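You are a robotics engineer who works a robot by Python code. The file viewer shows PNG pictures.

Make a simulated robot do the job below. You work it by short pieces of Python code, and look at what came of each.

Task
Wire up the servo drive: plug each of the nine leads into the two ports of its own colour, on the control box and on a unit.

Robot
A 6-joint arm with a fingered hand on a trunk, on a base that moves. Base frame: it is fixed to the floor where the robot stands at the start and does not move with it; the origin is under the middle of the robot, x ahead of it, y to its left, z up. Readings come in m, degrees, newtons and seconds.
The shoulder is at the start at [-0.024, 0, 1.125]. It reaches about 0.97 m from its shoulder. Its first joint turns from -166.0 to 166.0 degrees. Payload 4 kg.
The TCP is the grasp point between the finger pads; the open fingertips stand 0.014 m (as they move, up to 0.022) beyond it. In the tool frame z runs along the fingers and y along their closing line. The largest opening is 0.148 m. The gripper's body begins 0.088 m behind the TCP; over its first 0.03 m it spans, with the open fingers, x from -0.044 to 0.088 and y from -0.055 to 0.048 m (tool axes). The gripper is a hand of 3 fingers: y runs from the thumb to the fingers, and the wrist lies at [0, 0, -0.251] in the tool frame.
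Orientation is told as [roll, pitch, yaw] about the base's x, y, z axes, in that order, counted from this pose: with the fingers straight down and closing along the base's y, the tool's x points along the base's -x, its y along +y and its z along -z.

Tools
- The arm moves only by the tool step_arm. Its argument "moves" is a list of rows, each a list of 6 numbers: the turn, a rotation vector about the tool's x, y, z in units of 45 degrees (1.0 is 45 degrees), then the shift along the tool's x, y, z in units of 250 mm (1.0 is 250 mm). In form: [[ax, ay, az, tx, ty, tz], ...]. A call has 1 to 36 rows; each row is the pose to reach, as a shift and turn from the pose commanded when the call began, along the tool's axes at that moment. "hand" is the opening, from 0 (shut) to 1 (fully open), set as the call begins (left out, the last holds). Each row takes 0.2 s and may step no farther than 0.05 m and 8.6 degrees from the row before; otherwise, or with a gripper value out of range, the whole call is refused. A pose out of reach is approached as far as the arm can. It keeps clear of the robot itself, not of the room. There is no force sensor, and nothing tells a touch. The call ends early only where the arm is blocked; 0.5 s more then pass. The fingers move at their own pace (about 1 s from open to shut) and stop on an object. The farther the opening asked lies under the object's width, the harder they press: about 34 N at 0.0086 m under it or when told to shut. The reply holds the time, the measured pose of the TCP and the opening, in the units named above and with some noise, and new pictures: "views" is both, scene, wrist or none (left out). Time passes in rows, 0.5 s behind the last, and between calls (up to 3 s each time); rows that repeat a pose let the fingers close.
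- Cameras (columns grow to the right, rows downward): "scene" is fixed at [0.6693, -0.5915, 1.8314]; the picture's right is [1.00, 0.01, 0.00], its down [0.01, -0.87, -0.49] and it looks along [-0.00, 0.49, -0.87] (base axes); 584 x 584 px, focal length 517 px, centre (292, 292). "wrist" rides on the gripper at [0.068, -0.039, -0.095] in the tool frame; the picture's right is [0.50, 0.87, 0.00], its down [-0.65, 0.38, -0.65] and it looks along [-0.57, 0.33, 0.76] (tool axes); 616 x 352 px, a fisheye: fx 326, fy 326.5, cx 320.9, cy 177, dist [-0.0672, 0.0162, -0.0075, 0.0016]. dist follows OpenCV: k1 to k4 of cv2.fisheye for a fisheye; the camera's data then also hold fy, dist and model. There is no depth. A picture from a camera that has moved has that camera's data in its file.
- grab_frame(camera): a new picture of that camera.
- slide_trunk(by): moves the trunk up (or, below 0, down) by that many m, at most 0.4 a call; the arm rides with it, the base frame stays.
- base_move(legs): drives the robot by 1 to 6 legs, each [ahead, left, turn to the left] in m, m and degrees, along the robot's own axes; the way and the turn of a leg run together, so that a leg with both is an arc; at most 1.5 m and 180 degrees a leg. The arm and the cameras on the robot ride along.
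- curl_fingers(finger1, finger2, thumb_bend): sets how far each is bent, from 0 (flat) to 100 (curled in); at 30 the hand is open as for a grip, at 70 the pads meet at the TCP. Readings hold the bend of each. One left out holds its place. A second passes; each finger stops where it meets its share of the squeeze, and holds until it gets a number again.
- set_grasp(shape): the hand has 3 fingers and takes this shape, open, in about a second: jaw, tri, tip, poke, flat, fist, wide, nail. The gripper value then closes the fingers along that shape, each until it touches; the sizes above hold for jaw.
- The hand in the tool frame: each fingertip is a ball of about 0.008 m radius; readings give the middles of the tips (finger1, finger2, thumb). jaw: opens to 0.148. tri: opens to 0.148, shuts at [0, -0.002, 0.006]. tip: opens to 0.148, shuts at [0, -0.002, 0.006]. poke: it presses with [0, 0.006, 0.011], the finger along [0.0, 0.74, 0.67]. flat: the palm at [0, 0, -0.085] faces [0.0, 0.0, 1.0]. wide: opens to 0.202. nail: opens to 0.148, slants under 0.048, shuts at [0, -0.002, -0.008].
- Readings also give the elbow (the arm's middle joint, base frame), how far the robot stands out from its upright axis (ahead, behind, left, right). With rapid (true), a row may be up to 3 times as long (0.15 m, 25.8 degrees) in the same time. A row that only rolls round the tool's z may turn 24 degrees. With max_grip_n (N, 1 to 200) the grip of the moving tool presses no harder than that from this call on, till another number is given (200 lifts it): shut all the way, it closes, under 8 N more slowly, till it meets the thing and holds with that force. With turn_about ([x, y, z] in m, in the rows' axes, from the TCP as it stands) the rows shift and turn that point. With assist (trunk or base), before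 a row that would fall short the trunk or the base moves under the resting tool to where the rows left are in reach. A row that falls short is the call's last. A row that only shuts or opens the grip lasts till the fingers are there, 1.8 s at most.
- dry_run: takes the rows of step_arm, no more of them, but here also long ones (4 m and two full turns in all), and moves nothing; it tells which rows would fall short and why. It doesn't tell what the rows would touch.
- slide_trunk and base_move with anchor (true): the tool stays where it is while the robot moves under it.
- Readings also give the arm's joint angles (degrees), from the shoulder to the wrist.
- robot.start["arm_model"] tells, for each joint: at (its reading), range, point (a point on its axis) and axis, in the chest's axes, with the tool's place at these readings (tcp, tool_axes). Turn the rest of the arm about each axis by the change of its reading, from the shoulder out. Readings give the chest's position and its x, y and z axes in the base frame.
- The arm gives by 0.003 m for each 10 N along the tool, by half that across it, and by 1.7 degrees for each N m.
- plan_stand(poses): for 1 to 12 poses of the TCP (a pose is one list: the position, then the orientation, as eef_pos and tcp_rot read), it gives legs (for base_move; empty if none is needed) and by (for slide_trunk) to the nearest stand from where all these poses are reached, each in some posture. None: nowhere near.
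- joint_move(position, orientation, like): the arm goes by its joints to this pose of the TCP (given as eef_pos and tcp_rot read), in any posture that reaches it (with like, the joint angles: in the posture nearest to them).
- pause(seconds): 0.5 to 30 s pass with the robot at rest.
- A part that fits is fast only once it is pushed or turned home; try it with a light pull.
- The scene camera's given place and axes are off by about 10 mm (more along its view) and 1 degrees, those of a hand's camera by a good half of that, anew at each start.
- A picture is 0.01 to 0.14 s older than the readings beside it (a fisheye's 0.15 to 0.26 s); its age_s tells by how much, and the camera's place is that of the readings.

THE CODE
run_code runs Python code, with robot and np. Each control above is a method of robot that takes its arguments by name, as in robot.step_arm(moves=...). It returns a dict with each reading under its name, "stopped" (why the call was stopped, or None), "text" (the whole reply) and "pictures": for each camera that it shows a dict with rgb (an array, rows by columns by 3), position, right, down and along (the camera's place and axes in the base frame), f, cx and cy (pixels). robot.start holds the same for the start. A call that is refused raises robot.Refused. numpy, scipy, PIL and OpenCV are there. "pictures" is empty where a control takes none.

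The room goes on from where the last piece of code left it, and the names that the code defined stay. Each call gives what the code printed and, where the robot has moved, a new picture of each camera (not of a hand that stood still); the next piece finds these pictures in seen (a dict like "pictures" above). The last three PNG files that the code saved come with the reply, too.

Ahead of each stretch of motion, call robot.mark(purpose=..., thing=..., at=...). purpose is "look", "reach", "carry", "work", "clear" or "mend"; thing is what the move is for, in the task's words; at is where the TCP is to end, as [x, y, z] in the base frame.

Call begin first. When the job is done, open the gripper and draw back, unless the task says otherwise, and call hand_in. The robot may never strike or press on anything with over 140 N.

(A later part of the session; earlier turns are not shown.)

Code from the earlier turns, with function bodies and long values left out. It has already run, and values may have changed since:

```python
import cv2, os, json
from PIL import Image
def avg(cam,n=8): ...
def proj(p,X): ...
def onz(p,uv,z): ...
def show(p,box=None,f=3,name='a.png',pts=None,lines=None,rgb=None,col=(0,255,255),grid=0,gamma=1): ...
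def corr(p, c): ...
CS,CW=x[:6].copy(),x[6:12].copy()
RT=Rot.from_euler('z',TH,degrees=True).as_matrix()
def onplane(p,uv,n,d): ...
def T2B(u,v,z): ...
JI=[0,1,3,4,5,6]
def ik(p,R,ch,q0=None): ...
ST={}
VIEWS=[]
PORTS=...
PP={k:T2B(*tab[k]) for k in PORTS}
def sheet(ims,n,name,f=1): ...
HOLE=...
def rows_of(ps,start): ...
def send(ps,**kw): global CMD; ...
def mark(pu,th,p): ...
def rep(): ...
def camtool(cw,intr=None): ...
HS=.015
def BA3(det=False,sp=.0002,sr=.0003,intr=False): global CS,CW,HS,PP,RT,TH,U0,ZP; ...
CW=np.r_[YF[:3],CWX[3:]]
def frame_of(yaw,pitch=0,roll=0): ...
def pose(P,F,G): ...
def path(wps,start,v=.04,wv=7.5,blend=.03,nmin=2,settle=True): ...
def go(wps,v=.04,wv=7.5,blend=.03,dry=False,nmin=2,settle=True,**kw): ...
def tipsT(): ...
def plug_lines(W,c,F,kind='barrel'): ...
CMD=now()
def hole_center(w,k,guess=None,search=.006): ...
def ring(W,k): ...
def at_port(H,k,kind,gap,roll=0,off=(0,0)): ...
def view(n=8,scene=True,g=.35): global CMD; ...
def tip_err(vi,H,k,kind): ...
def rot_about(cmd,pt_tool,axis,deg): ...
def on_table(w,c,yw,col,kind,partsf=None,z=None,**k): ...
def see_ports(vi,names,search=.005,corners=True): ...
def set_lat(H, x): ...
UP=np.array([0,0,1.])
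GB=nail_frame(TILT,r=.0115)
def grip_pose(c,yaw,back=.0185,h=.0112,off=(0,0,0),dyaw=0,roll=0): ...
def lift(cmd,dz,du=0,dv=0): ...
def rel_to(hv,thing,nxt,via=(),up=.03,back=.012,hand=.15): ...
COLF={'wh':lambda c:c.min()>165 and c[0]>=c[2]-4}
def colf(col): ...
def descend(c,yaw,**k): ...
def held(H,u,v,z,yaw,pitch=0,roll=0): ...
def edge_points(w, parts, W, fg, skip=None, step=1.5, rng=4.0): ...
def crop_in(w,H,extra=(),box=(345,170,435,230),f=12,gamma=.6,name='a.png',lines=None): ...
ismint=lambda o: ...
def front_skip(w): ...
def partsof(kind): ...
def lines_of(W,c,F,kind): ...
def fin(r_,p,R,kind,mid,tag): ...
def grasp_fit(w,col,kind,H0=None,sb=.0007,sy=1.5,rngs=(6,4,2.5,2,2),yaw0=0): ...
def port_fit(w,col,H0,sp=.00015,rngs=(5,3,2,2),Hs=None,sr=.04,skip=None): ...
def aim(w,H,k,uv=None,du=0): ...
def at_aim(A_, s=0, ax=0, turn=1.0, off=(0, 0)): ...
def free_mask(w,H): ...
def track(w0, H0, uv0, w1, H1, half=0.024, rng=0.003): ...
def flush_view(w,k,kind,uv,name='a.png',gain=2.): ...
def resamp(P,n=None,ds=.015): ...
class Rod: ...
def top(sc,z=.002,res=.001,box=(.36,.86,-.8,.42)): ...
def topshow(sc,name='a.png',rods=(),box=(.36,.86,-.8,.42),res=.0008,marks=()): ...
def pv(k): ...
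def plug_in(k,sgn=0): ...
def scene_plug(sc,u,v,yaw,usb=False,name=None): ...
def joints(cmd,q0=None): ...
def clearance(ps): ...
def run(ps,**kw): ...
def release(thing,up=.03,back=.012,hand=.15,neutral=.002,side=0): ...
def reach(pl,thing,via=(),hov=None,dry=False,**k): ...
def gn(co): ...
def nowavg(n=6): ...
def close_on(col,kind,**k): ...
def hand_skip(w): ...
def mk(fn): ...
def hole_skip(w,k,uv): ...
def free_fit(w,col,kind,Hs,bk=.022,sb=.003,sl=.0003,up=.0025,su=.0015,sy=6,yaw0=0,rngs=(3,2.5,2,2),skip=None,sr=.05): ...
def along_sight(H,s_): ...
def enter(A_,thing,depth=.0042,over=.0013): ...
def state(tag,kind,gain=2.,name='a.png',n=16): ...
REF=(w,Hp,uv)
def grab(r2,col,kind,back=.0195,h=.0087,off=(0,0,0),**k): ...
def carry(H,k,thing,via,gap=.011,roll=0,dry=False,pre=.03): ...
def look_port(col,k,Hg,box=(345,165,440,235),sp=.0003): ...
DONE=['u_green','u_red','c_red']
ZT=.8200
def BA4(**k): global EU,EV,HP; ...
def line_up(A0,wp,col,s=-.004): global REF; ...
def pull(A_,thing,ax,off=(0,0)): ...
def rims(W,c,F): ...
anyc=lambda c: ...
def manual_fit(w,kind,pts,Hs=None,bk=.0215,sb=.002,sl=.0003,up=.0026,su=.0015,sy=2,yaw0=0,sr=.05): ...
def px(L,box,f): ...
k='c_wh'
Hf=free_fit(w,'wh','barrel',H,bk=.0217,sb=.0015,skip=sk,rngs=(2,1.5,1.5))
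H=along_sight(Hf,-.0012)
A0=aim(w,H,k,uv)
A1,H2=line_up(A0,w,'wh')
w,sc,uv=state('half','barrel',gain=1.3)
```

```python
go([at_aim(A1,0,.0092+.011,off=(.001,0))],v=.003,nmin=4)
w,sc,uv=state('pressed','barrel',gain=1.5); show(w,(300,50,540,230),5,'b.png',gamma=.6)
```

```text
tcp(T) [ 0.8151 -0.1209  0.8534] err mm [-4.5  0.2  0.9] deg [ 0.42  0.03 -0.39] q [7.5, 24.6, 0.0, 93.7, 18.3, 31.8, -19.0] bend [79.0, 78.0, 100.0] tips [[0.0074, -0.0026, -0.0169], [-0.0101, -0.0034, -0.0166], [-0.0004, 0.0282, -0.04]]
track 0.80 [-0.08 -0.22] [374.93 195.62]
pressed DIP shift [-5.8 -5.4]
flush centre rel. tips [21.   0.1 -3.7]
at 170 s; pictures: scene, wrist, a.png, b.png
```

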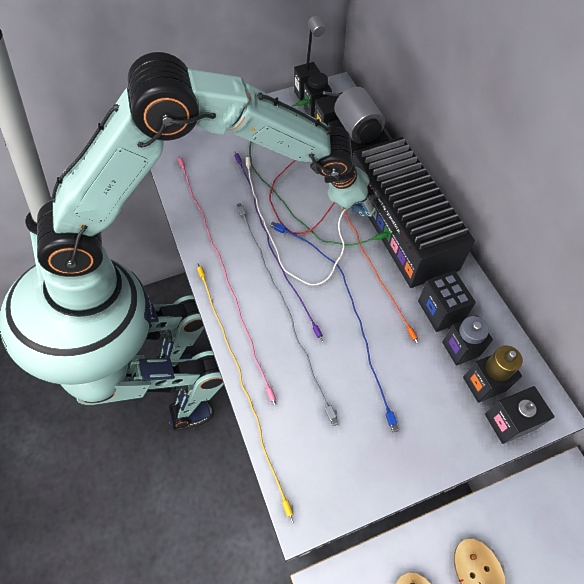

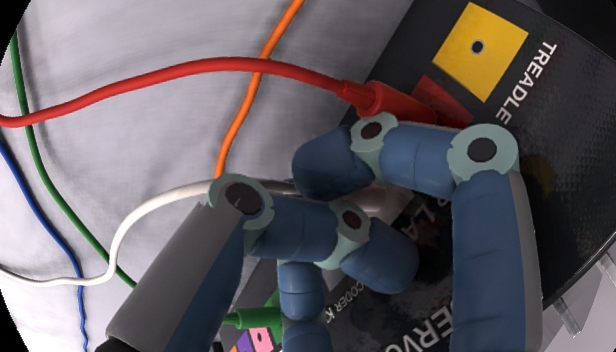

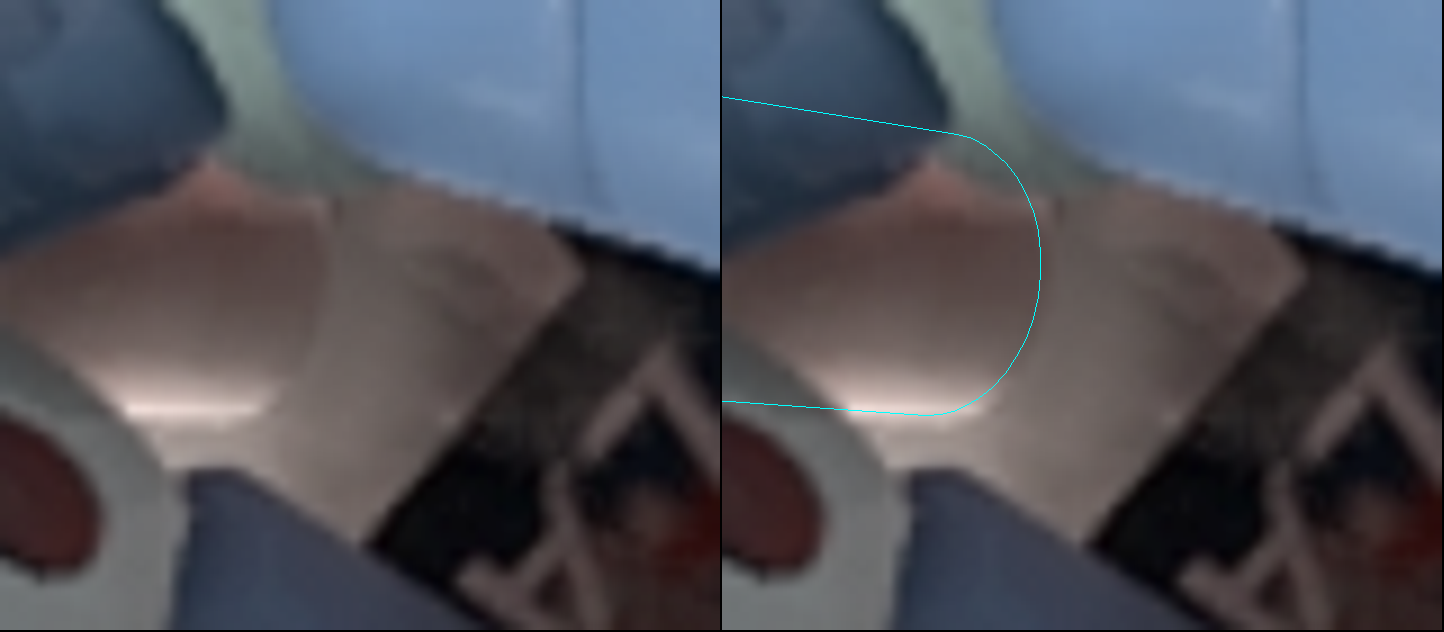

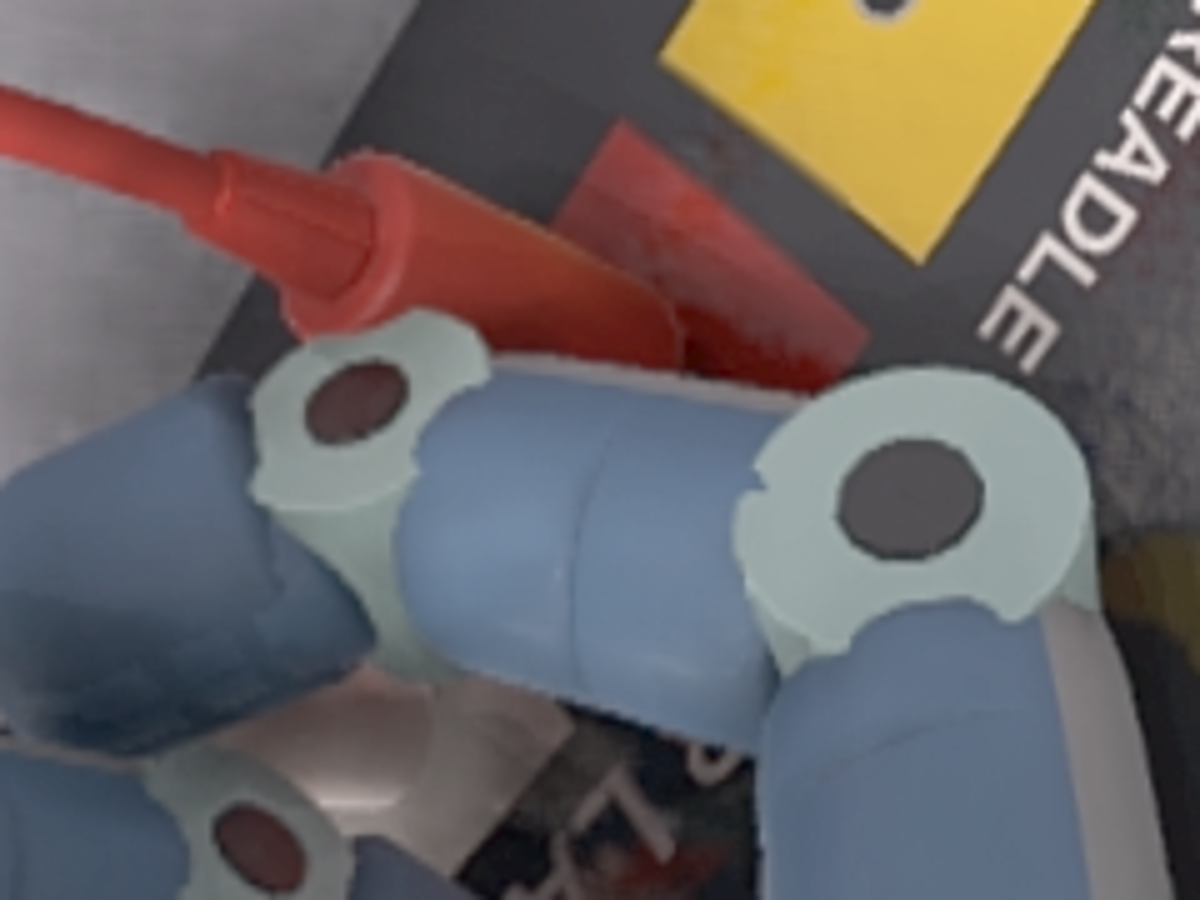

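```python
pull(A1,'white lead, light pull on the control box plug',.0092-.0015,(.0006,0))
w,sc,uv=state('pulled','barrel',gain=1.5); DONE.append(k)
sc=avg('scene',14); pr=scene_plug(sc,.628,.14,72); topshow(sc,'b.png',box=(.54,.72,-.15,.3),res=.0003,marks=[pr['c']@RT])
```

```text
tcp(T) [ 0.8091 -0.1223  0.852 ] err mm [ 1.9 -0.8 -0.5] deg [ 0.21 -0.04 -0.18] q [7.6, 23.6, 0.0, 95.6, 18.8, 30.8, -20.0] bend [77.0, 76.0, 100.0] tips [[0.0069, 0.0022, -0.0148], [-0.0102, 0.0022, -0.015], [0.0002, 0.0277, -0.038]]
track 0.85 [-1.4  -0.91] [385.79 198.05]
pulled DIP shift [0.2 2. ]
flush centre rel. tips [21.6  0.5 -3.1]
scene plug [0.6262 0.1392] yaw 75.2 ncc 0.82
at 172 s; pictures: scene, wrist, a.png, b.png
```

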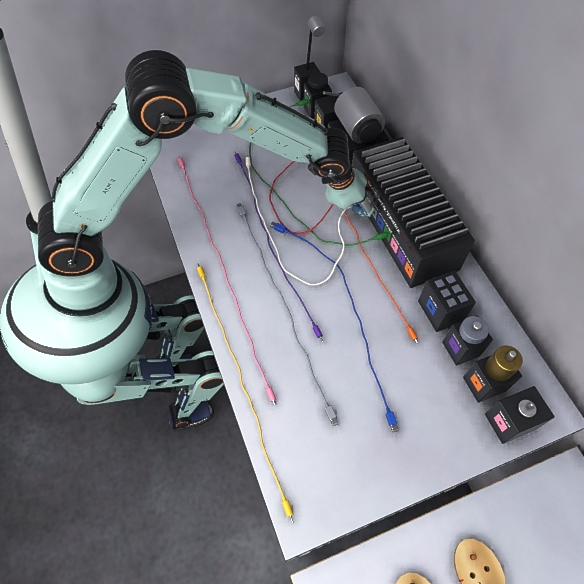

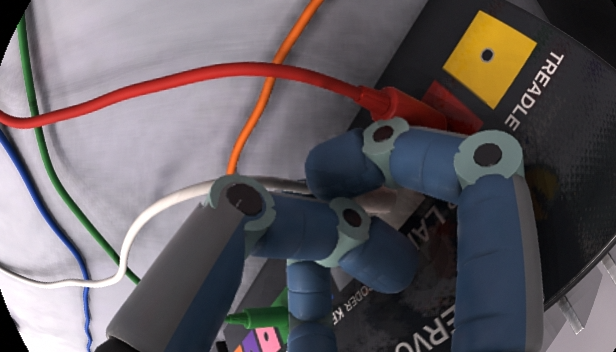

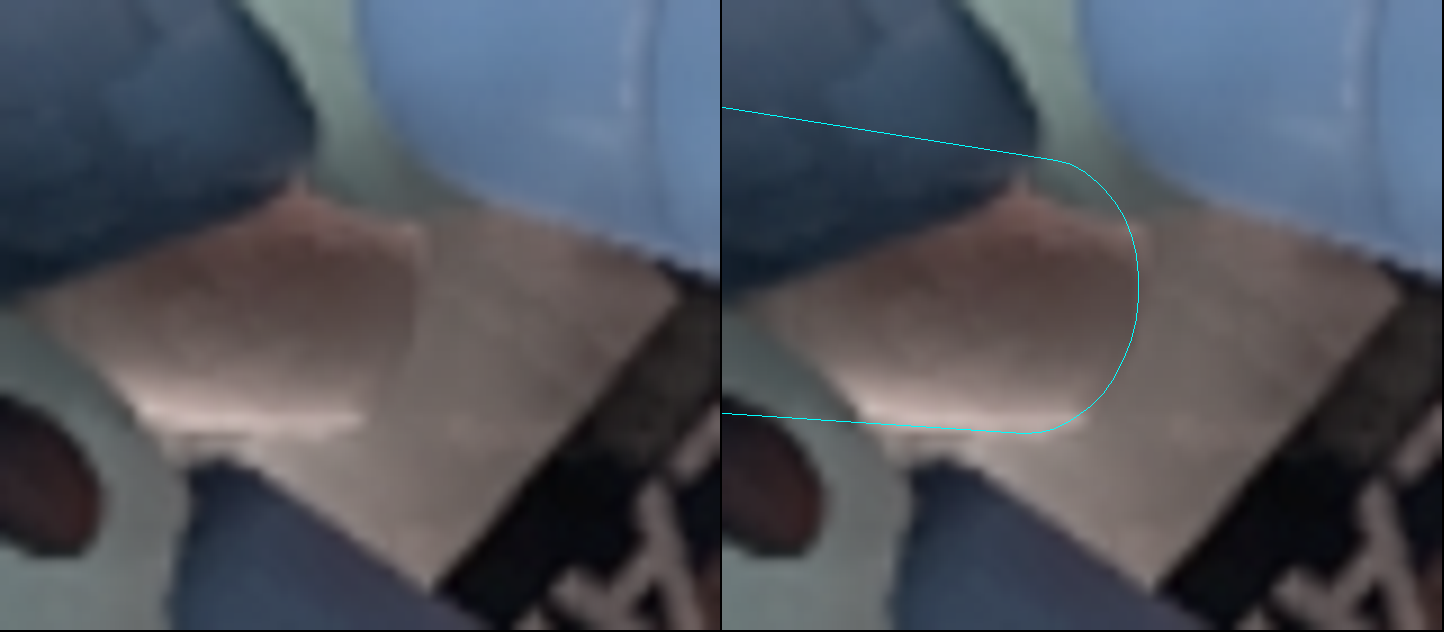

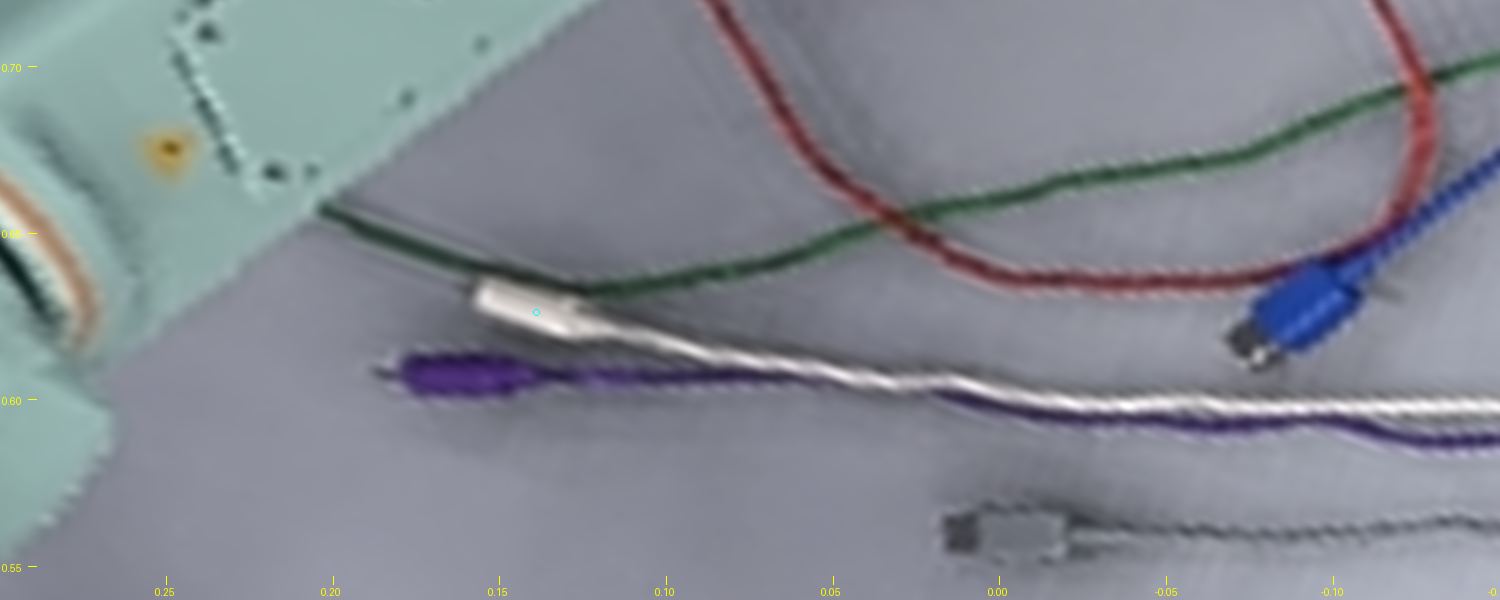

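```python
def rectv(w,uv,half=.02,res=.00008):
    W=corr(w,CW); X0=onplane(W,np.array([uv]),RT[:,0],U0)[0]; g=np.arange(-half,half,res); a,b=np.meshgrid(g,g)
    q=proj(W,X0-a.reshape(-1,1)*RT[:,1]-b.reshape(-1,1)*UP).reshape(*a.shape,2).astype(np.float32)-.5
    im=cv2.remap(w['f32'].astype(np.float32),q[...,0],q[...,1],cv2.INTER_CUBIC); lo,hi=np.percentile(im[150:350,100:330],[1,99]); im=np.clip((im-lo)/(hi-lo),0,1)**.8*255; im=np.ascontiguousarray(im.astype(np.uint8)); n=im.shape[0]//2
    for t in np.arange(0,360,12): cv2.circle(im,(int(n+.00627/res*np.cos(np.radians(t))),int(n+.00627/res*np.sin(np.radians(t)))),1,(0,255,255),-1)
    s_=int(HS/res)
    for x_,y_ in[(-1,-1),(1,-1)]: cv2.drawMarker(im,(n+x_*s_,n+y_*s_),(255,255,0),cv2.MARKER_CROSS,14,1)
    return im
wa=VIEWS[-2][0]; w24=avg('wrist',30); w['f32']=w24['f32']
sheet([rectv(wa,[374.93,195.62]),rectv(w,uv)],2,'a.png',1.5)
```

```text
at 172 s; pictures: a.png
```

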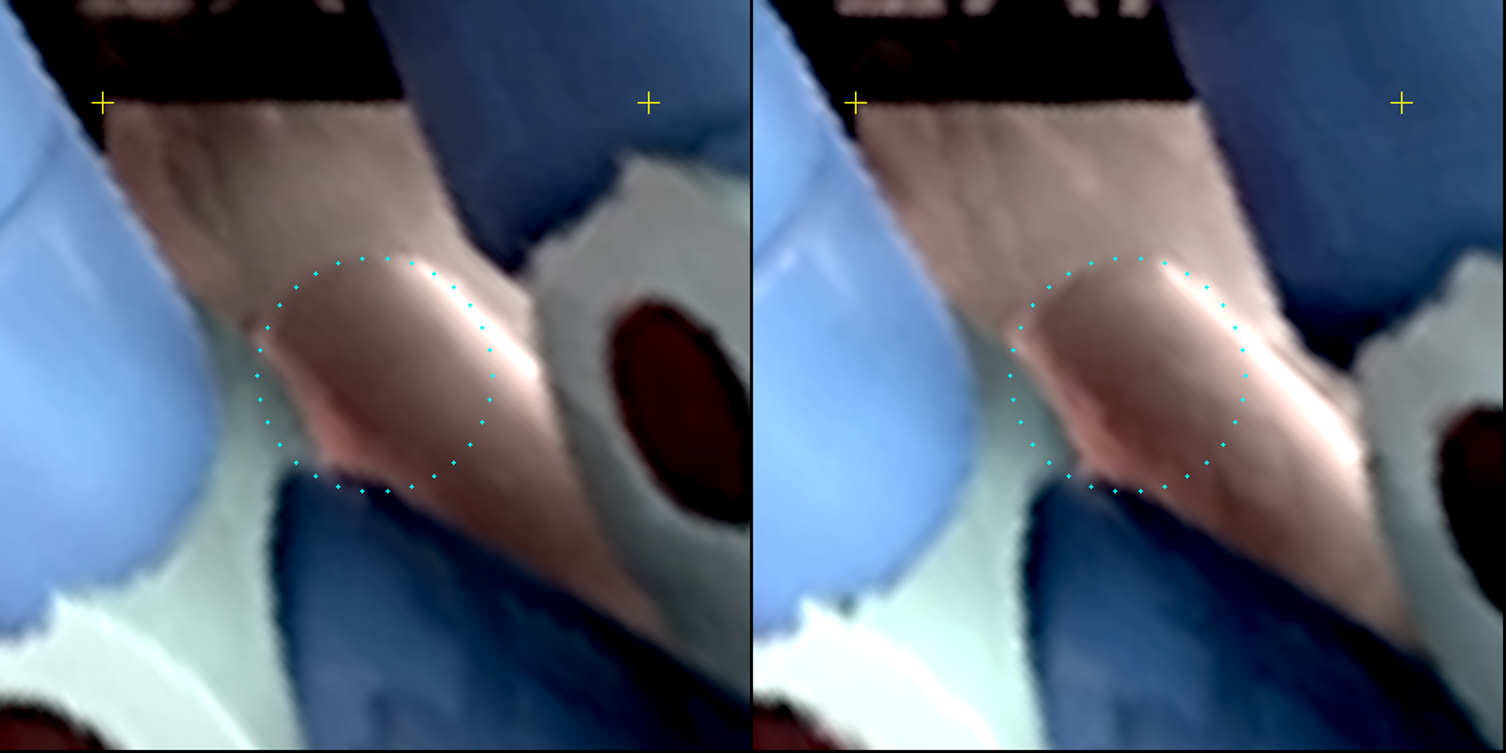

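```python
mark('work','white lead, press the plug home again',at_aim(A1,0,.0102)[0])
go([at_aim(A1,0,.0092+.009,off=(.0008,0))],v=.006,nmin=4)
vi,w,sc=view(12,False,None); uv=track(REF[0],REF[1],REF[2],w,REF[1]); ra=rectv(w,uv)
def release(thing,up=.03,back=.012,hand=.15,neutral=.002,side=0):
    n0=lift(CMD,0,neutral); w1=lift(n0,up,-back-.002,side); mark('clear',thing,w1[0])
    ps=[n0,n0]+[(n0[0]+(w1[0]-n0[0])*t,n0[1]) for t in(.12,.45,1)]; send(ps,hand=hand,max_grip_n=28)
release('white lead, control box plug',neutral=-.0075)
reach(pr,'white lead, left plug',via=[pose(T2B(.72,-.03,.915),frame_of(25),GB)],back=.020,h=.0105,hov=(-.006,.004,.021))
vi,w,sc=view(12); W=corr(w,CW)
show(w,(200,60,440,240),5,'a.png',gamma=.8,lines=plug_lines(W,pr['c'],frame_of(pr['yaw']),'barrel')); Image.fromarray(ra).save('b.png'); print(tipsT())
```

```text
track 0.79 [-0.9  -0.67] [378.63 196.79]
clear: box 0.029 table 0.025 wall 0.267 rows 14
tcp(T) [0.6158 0.1131 0.8432] err mm [0.7 0.2 0.9] deg [ 0.01  0.08 -0.01] q [-14.0, 11.0, 0.0, 121.9, 38.8, 30.0, -94.6] bend [70.0, 69.0, 99.0] tips [[0.0158, 0.0091, -0.0075], [-0.0182, 0.009, -0.0078], [0.0, 0.026, -0.0374]]
[[0.6019, 0.1223, 0.0338], [0.6347, 0.1134, 0.034]]
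at 178 s; pictures: scene, wrist, a.png, b.png
```

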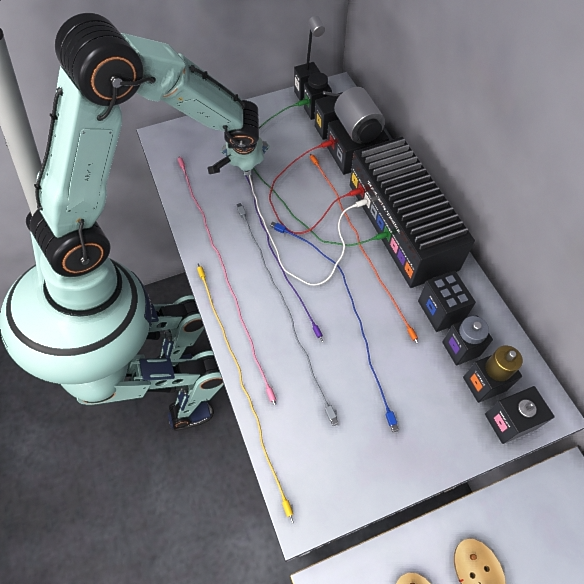

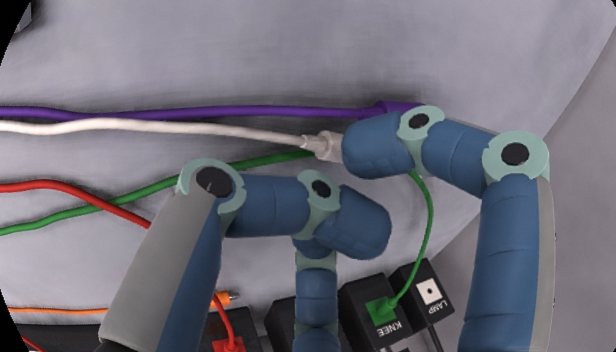

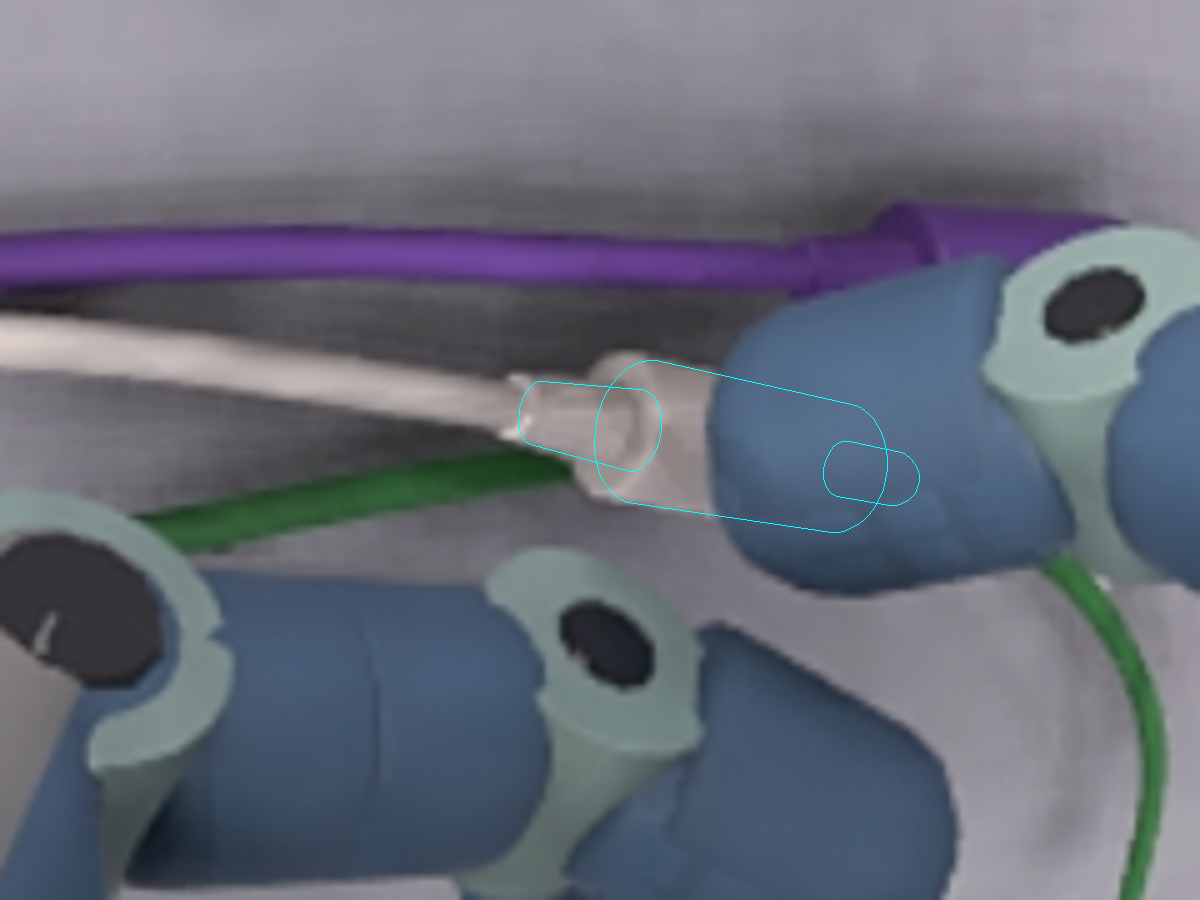

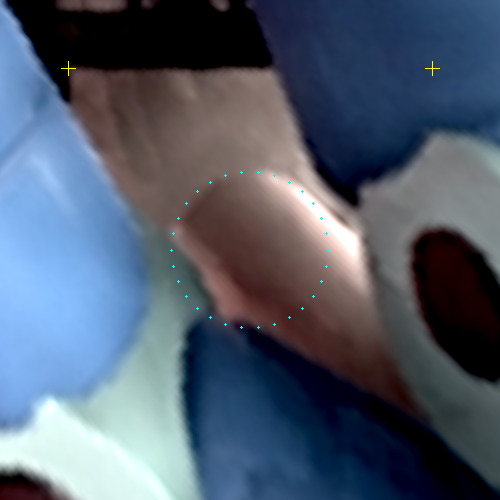

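```python
c0=pr['c']-frame_of(75)[:,0]*.002
r2=on_table(w,c0,pr['yaw'],COLF['wh'],'barrel',skip=front_skip(w),rngs=(4,2.5,2,2)); r2['kind']='barrel'
crop_in(w,r2,box=(260,100,400,190),f=8,gamma=.8,lines=plug_lines(W,r2['c'],r2['F'],'barrel')+rims(W,r2['c'],r2['F']))
for nm,P,z in[('green',px([(300,510),(400,485),(500,467),(560,458)],(200,60),5),.002),('purple',px([(300,252),(500,258),(650,263),(790,268)],(200,60),5),.003)]:
    print(nm,((onz(W,np.array(P),ZT+z)-r2['c'])@r2['F']*1000).round(1).tolist())
```

```text
on table [0.6254 0.1361 0.8262] 74.8 rms 0.31 n 57
green [[-32.8, -18.5, -4.2], [-24.9, -14.0, -4.2], [-16.5, -10.2, -4.2], [-11.2, -8.1, -4.2]]
purple [[-45.5, 8.2, -3.2], [-29.6, 11.6, -3.2], [-16.6, 14.6, -3.2], [-3.3, 17.9, -3.2]]
at 178 s; pictures: a.png
```

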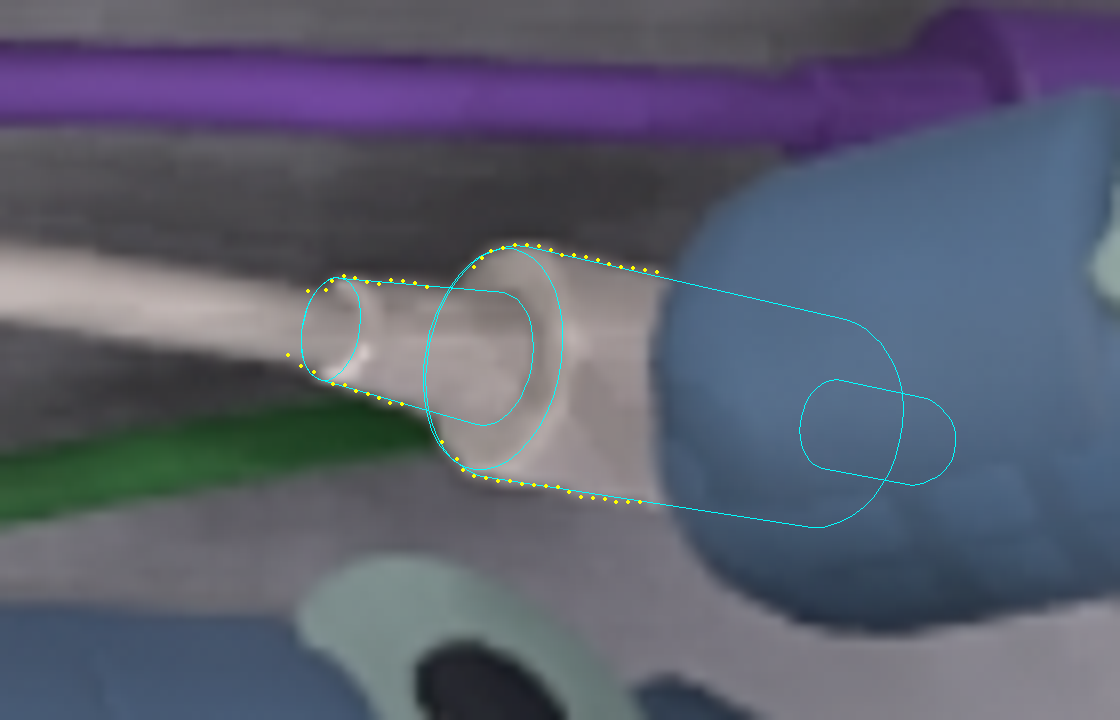

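```python
try: Hg,wg=grab(r2,'wh','barrel',back=.0203,h=.0098,off=(0,-.0008,0))
except Exception as e: print('fit failed',e); wg=VIEWS[-1][0]
show(wg,(200,60,440,240),5,'b.png',gamma=.8)
```

```text
[[0.6067, 0.1226, 0.0126], [0.6402, 0.1147, 0.0115]]
before [[-17.9, 14.5, 6.4], [-16.8, -19.9, 5.3]]
tcp(T) [0.6202 0.1147 0.8199] err mm [ 0.   0.5 -0.7] deg [0.02 0.06 0.06] q [-14.0, 14.2, 0.0, 121.8, 42.4, 27.6, -98.2] bend [77.0, 77.0, 100.0] tips [[0.0087, -0.0004, -0.014], [-0.0079, 0.0005, -0.0139], [-0.0004, 0.028, -0.0398]]
free tip [ 0.2 36.9 10. ] px [390.6 183.2] c rel. tips [21.7 -0.  -1.6] yaw -0.2 tilt 30.9 roll 0.0 rms 0.21 n 23 world [0.6241 0.1299 0.8284] [74.6 -6.9  0.1]
at 181 s; pictures: scene, wrist, a.png, b.png
```

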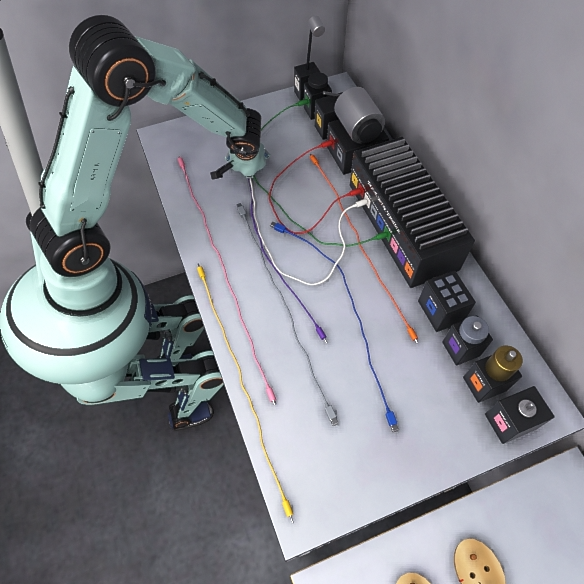

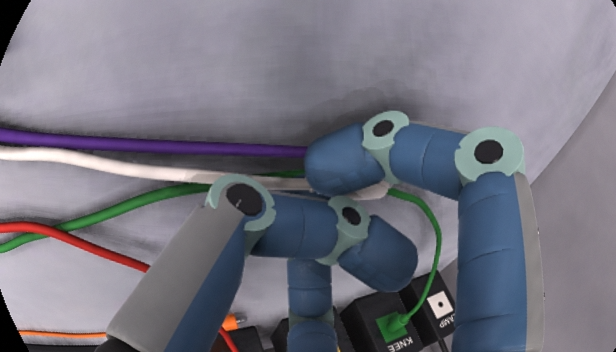

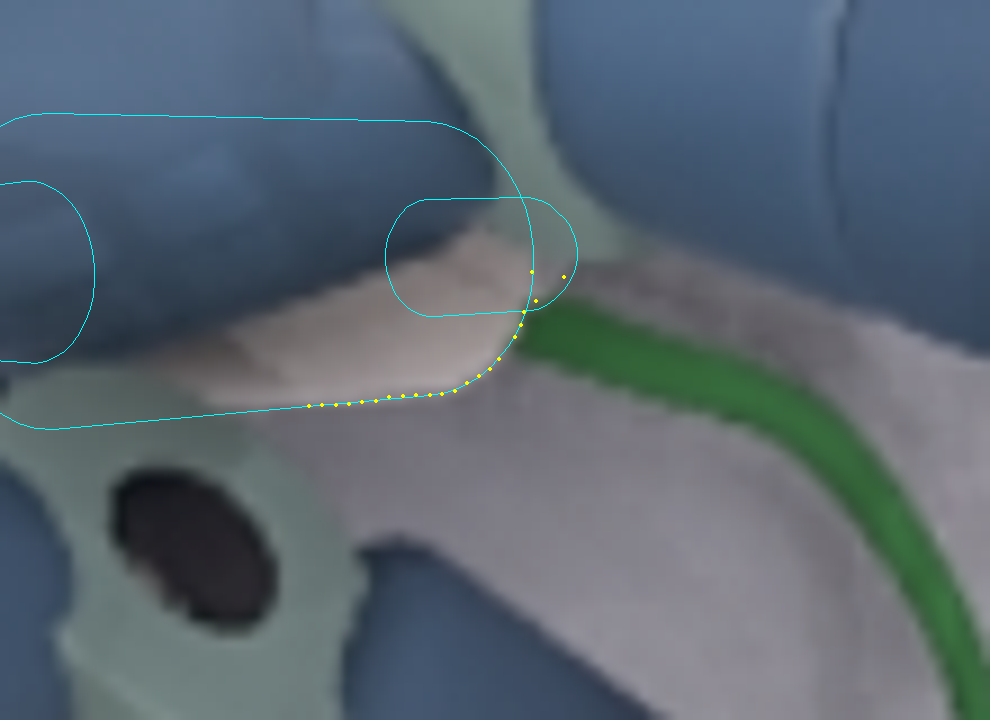

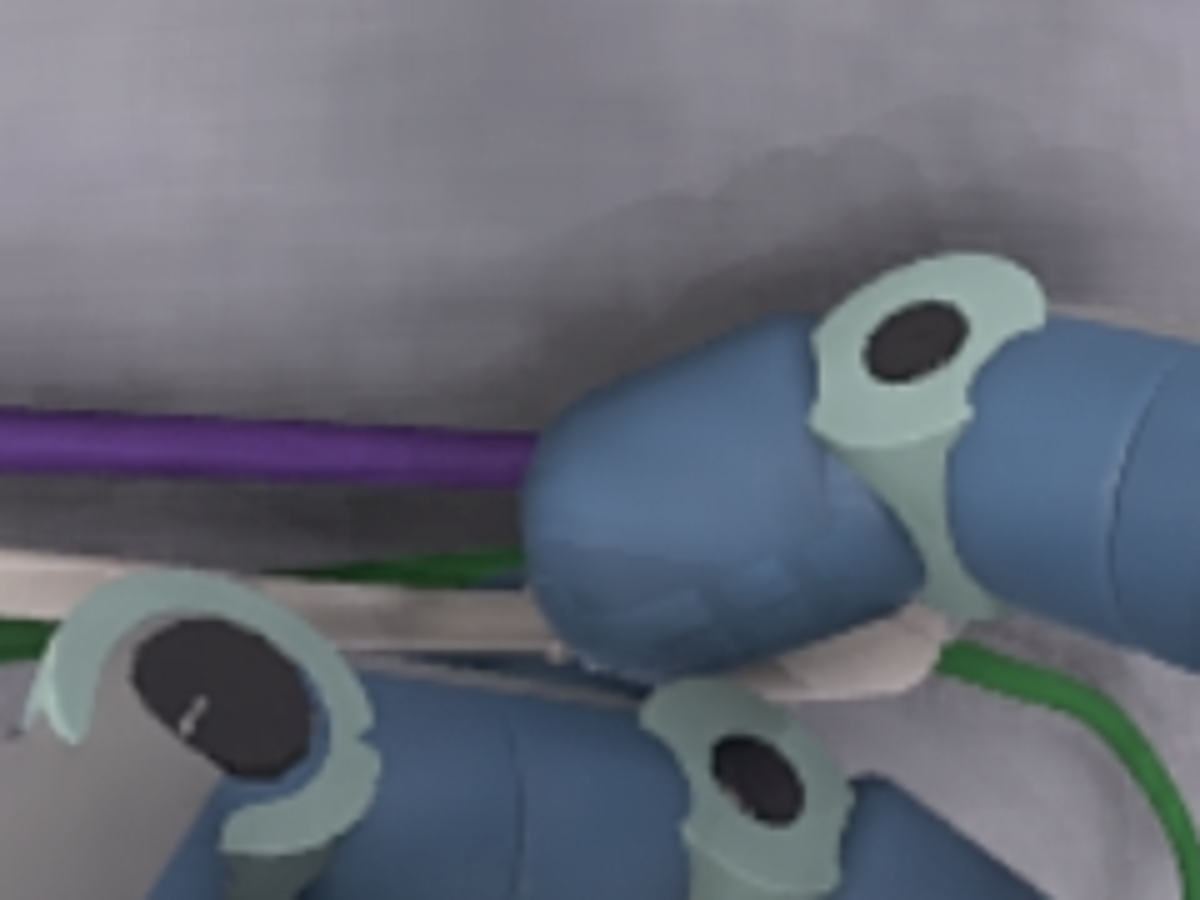

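```python
k='u_white'; mark('carry','white lead, plug to the lamp unit',at_port(Hg,k,'barrel',-.009)[0])
c=(Hg['c']@RT); go([held(Hg,c[0]+.002,c[1]+.008,ZT+.03,74,-5),held(Hg,c[0]+.012,c[1]+.045,ZT+.06,70,-2)],settle=False)
vi,w,sc=view(14,True,None); print(ST['fingertips']); H=free_fit(w,'wh','barrel',Hg,bk=.0217,sb=.0015,rngs=(6,4,2.5,2)); crop_in(w,H,box=(330,155,440,235),f=9,gamma=.8)
```

```text
[[0.0087, -0.0004, -0.014], [-0.0079, 0.0005, -0.0139], [-0.0004, 0.028, -0.0398]]
free tip [-0.  37.3 10.6] px [390.8 182.9] c rel. tips [22.4  0.  -1.6] yaw -0.6 tilt 31.4 roll 0.0 rms 0.37 n 25 world [0.6365 0.1752 0.878 ] [69.7 -2.5 -0. ]
at 183 s; pictures: scene, wrist, a.png
```

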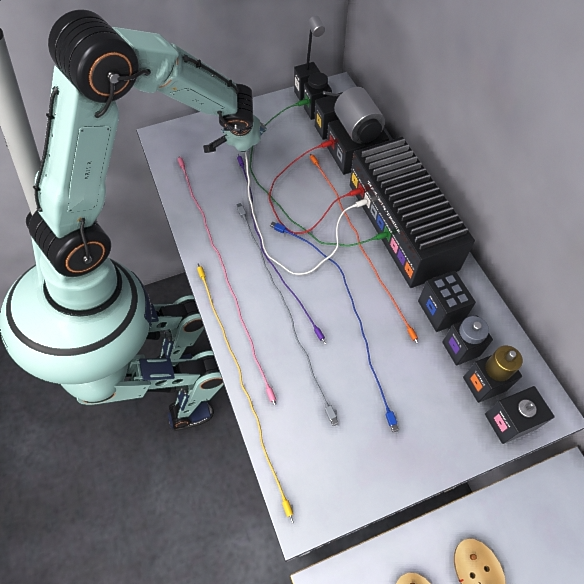

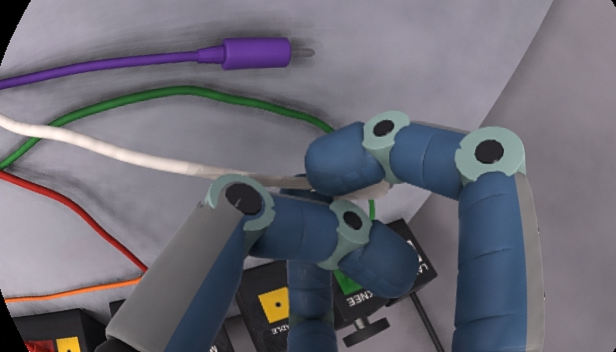

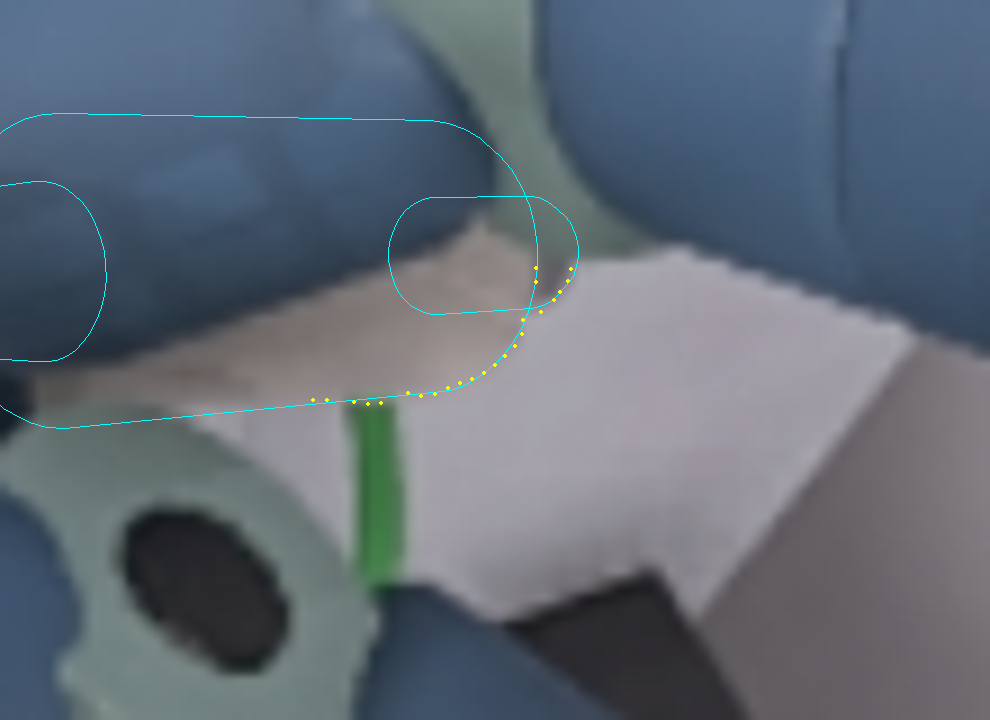

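```python
Hg=H; S=corr(sc,CS); sc=avg('scene',8); show(sc,(100,230,220,320),8,'a.png',gamma=.6,grid=10)
for v_ in(.39,.41,.43): print(v_,proj(S,np.array([T2B(u_,v_,0) for u_ in(.35,.45,.55)])).round(1).tolist())
show(sc,(100,230,220,320),8,'a.png',gamma=.6,grid=10,lines=[proj(S,np.array([T2B(u_,v_,0) for u_ in(.1,.9)])) for v_ in(.41,)])
ROLL=18
wps=[held(Hg,.70,.275,ZT+.08,42,0,8),held(Hg,.755,.315,ZT+.06,10,0,16),at_port(Hg,k,'barrel',.028,roll=ROLL,off=(0,-.002)),at_port(Hg,k,'barrel',.010,roll=ROLL,off=(0,-.0065))]
ps=path(wps,CMD,.04,7.5,.025); clearance(ps); print(robot.dry_run(moves=rows_of(ps+[at_port(Hg,k,'barrel',-.02,roll=ROLL)],CMD))['text'],[joints(a) for a in wps])
print(proj(camtool(CW),wps[-1][1].T@(PP[k]-wps[-1][0])))
```

```text
0.39 [[180.9, 280.7], [204.2, 273.0], [227.0, 265.5]]
0.41 [[179.7, 276.9], [202.8, 269.2], [225.5, 261.8]]
0.43 [[178.4, 273.0], [201.4, 265.5], [224.1, 258.1]]
clear: box 0.031 table 0.025 wall 0.014 rows 14
every row is in reach
fingertips at the last pose, as now bent (base frame): [[0.631, 0.615, 0.867], [0.638, 0.6, 0.862], [0.648, 0.6, 0.899]] [(array([-31.,  17., 106.,  25.,  19., -33.]), np.float64(0.0)), (array([ -37.,   27.,   96.,  151.,  -15., -125.]), np.float64(0.0)), (array([ -38.,   33.,   88.,  139.,  -18., -104.]), np.float64(0.0)), (array([ -37.,   35.,   84.,  144.,  -19., -110.]), np.float64(0.0))]
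[[412.98836914 189.98617835]]
at 183 s; pictures: scene, wrist, a.png
```

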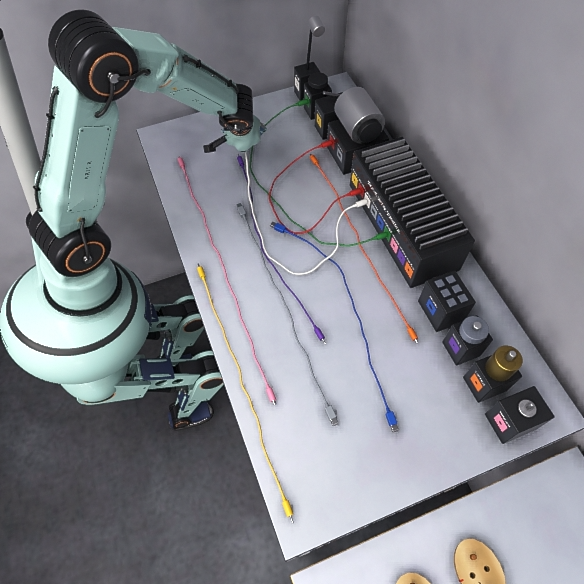

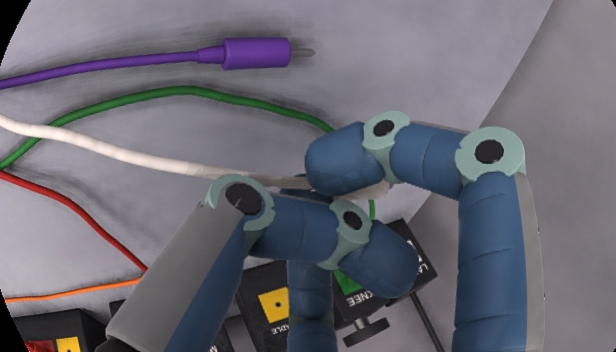

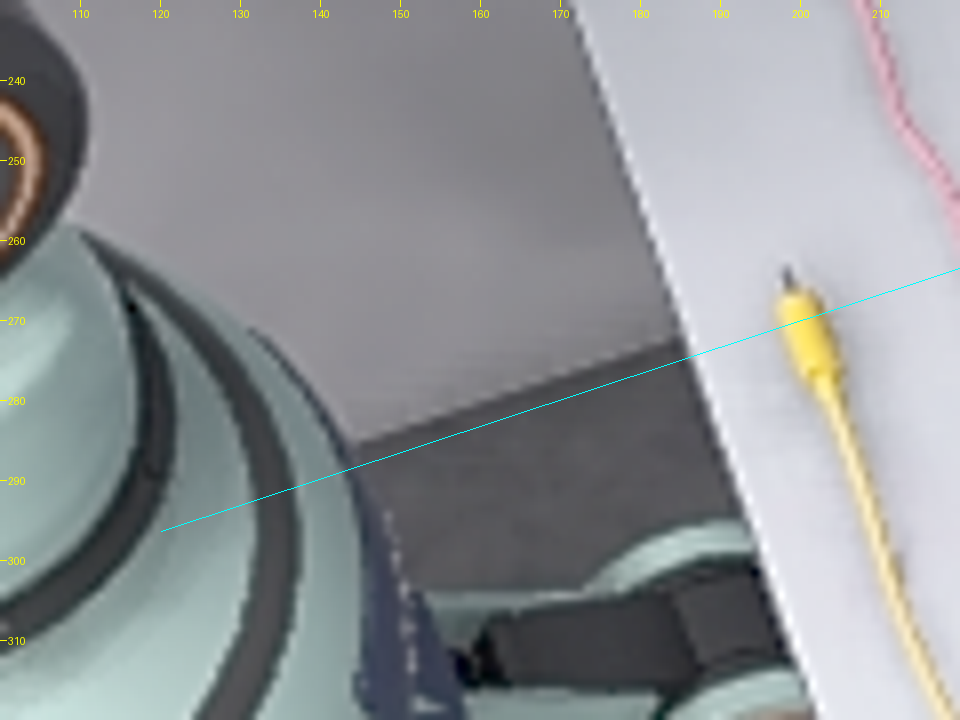

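```python
def joint_path(ps):
    q=np.array(ST['joint angles'])[JI].astype(float); out=[]; Cx=np.array(ST['chest axes']).T
    for a in ps:
        q,e=ik(a[0],a[1],(np.array(ST['chest position']),Cx),q); out.append(np.r_[q,e*1000])
    out=np.array(out); print('min |j5| %.0f'%abs(out[:,4]).min(),'max step',abs(np.diff(out[:,:6],axis=0)).max(0).round(0),'range',out[:,:6].min(0).round(0),out[:,:6].max(0).round(0),'err %.1f'%out[:,6].max()); return out
ROLL=9
wps=[held(Hg,.70,.275,ZT+.08,42,-7,3),held(Hg,.755,.315,ZT+.06,10,-4,8),at_port(Hg,k,'barrel',.028,roll=ROLL,off=(0,-.002)),at_port(Hg,k,'barrel',.010,roll=ROLL,off=(0,-.0085))]
ps=path(wps,CMD,.04,7.5,.025); clearance(ps); print(joint_path(ps).round(0))
print(proj(camtool(CW),wps[-1][1].T@(PP[k]-wps[-1][0])))
```

```text
clear: box 0.031 table 0.025 wall 0.005 rows 14
min |j5| 24 max step [ 4.  4.  5. 13.  2. 22.] range [-40.  11.  79. -42.  24. -84.] [-20.  38. 118.  42.  30.  72.] err 0.0
[[-20.  11. 118.  42.  27. -84.   0.]
 [-23.  12. 116.  35.  25. -71.   0.]
 [-27.  14. 111.  24.  24. -50.   0.]
 [-31.  16. 106.  11.  25. -28.   0.]
 [-34.  19. 101.   1.  27.  -9.   0.]
 [-35.  21.  99.  -6.  26.   5.   0.]
 [-37.  23.  96. -13.  25.  19.   0.]
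 [-38.  25.  94. -20.  26.  34.   0.]
 [-39.  28.  91. -27.  27.  47.   0.]
 [-40.  31.  87. -35.  28.  62.   0.]
 [-40.  35.  83. -42.  29.  71.   0.]
 [-40.  37.  80. -42.  29.  72.   0.]
 [-39.  38.  79. -41.  29.  71.   0.]
 [-39.  38.  79. -41.  30.  71.   0.]]
[[414.69192734 194.721368  ]]
at 183 s; pictures: none, as the robot has not moved
```

```python
ROLL=11
wps=[held(Hg,.70,.272,ZT+.08,42,-7,4),held(Hg,.755,.312,ZT+.06,10,-4,10),at_port(Hg,k,'barrel',.028,roll=ROLL,off=(0,-.002)),at_port(Hg,k,'barrel',.010,roll=ROLL,off=(0,-.0085))]
ps=path(wps,CMD,.04,7.5,.025); clearance(ps); run(ps); rep()
vi,w,sc=view(24,True); see_ports(vi,[a for a in PORTS if a not in DONE]); BA4()
uv,s_,Xc=hole_center(w,k,search=.005); print(uv,s_)
def hole_skip(w,k,uv,ymin=0):
    W=corr(w,CW); Xh=onplane(W,np.array([uv]),RT[:,0],U0)[0]; h=HOLE[k]; base=hand_skip(w)
    def sk(e,o):
        q=(onplane(W,np.array([e]),RT[:,0],U0)[0]-Xh)@RT
        near=(abs(q[1])<h[0]+.0015 and abs(q[2])<h[1]+.0015) if len(h)==2 else np.hypot(q[1],q[2])<h[0]+.0016
        return near or base(e,o) or e[1]<185.5
    return sk
sk=hole_skip(w,k,uv); Hf=free_fit(w,'wh','barrel',Hg,bk=.0222,sb=.0012,skip=sk,rngs=(5,3,2,1.5))
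crop_in(w,Hf,[ring(corr(w,CW),k)-proj(corr(w,CW),PP[k])+uv],box=(345,160,440,230),f=11,gamma=.8)
```

```text
clear: box 0.031 table 0.025 wall 0.007 rows 14
tcp(T) [0.794  0.327  0.8443] err mm [ 0.9  0.4 -0.8] deg [ 0.01 -0.02 -0.14] q [-38.9, 37.2, 0.0, 80.1, -40.5, 27.2, 71.3] bend [77.0, 77.0, 100.0] tips [[0.0087, -0.0004, -0.014], [-0.0079, 0.0005, -0.0139], [-0.0004, 0.028, -0.0398]]
['u_white 0.76 [ 0.  -0.1]']
cost 141.2 n 563 CW [ 0.0012  0.0017  0.0029 -0.0004  0.0035 -0.0033] sd [0.0002 0.0006 0.0007 0.0007 0.0009 0.0008]
  TH 22.07 U0 0.8404 ZP 0.8638 ZA 0.8258 [0.0009 0.0004 0.0008 0.0008] stand [-0.0015 -0.0032  0.0041  0.0052 -0.0039  0.0107] intr [0. 0. 0.] HS 0.01457 pitch 0.03492
[414.96576127 194.76881596] 0.76358837
free tip [-0.  38.  10.3] px [392.1 184.1] c rel. tips [22.8  0.  -1.8] yaw -0.6 tilt 30.3 roll 0.0 rms 0.31 n 27 world [0.809  0.3251 0.8553] [-0.3  1.1 11. ]
at 186 s; pictures: scene, wrist, a.png
```

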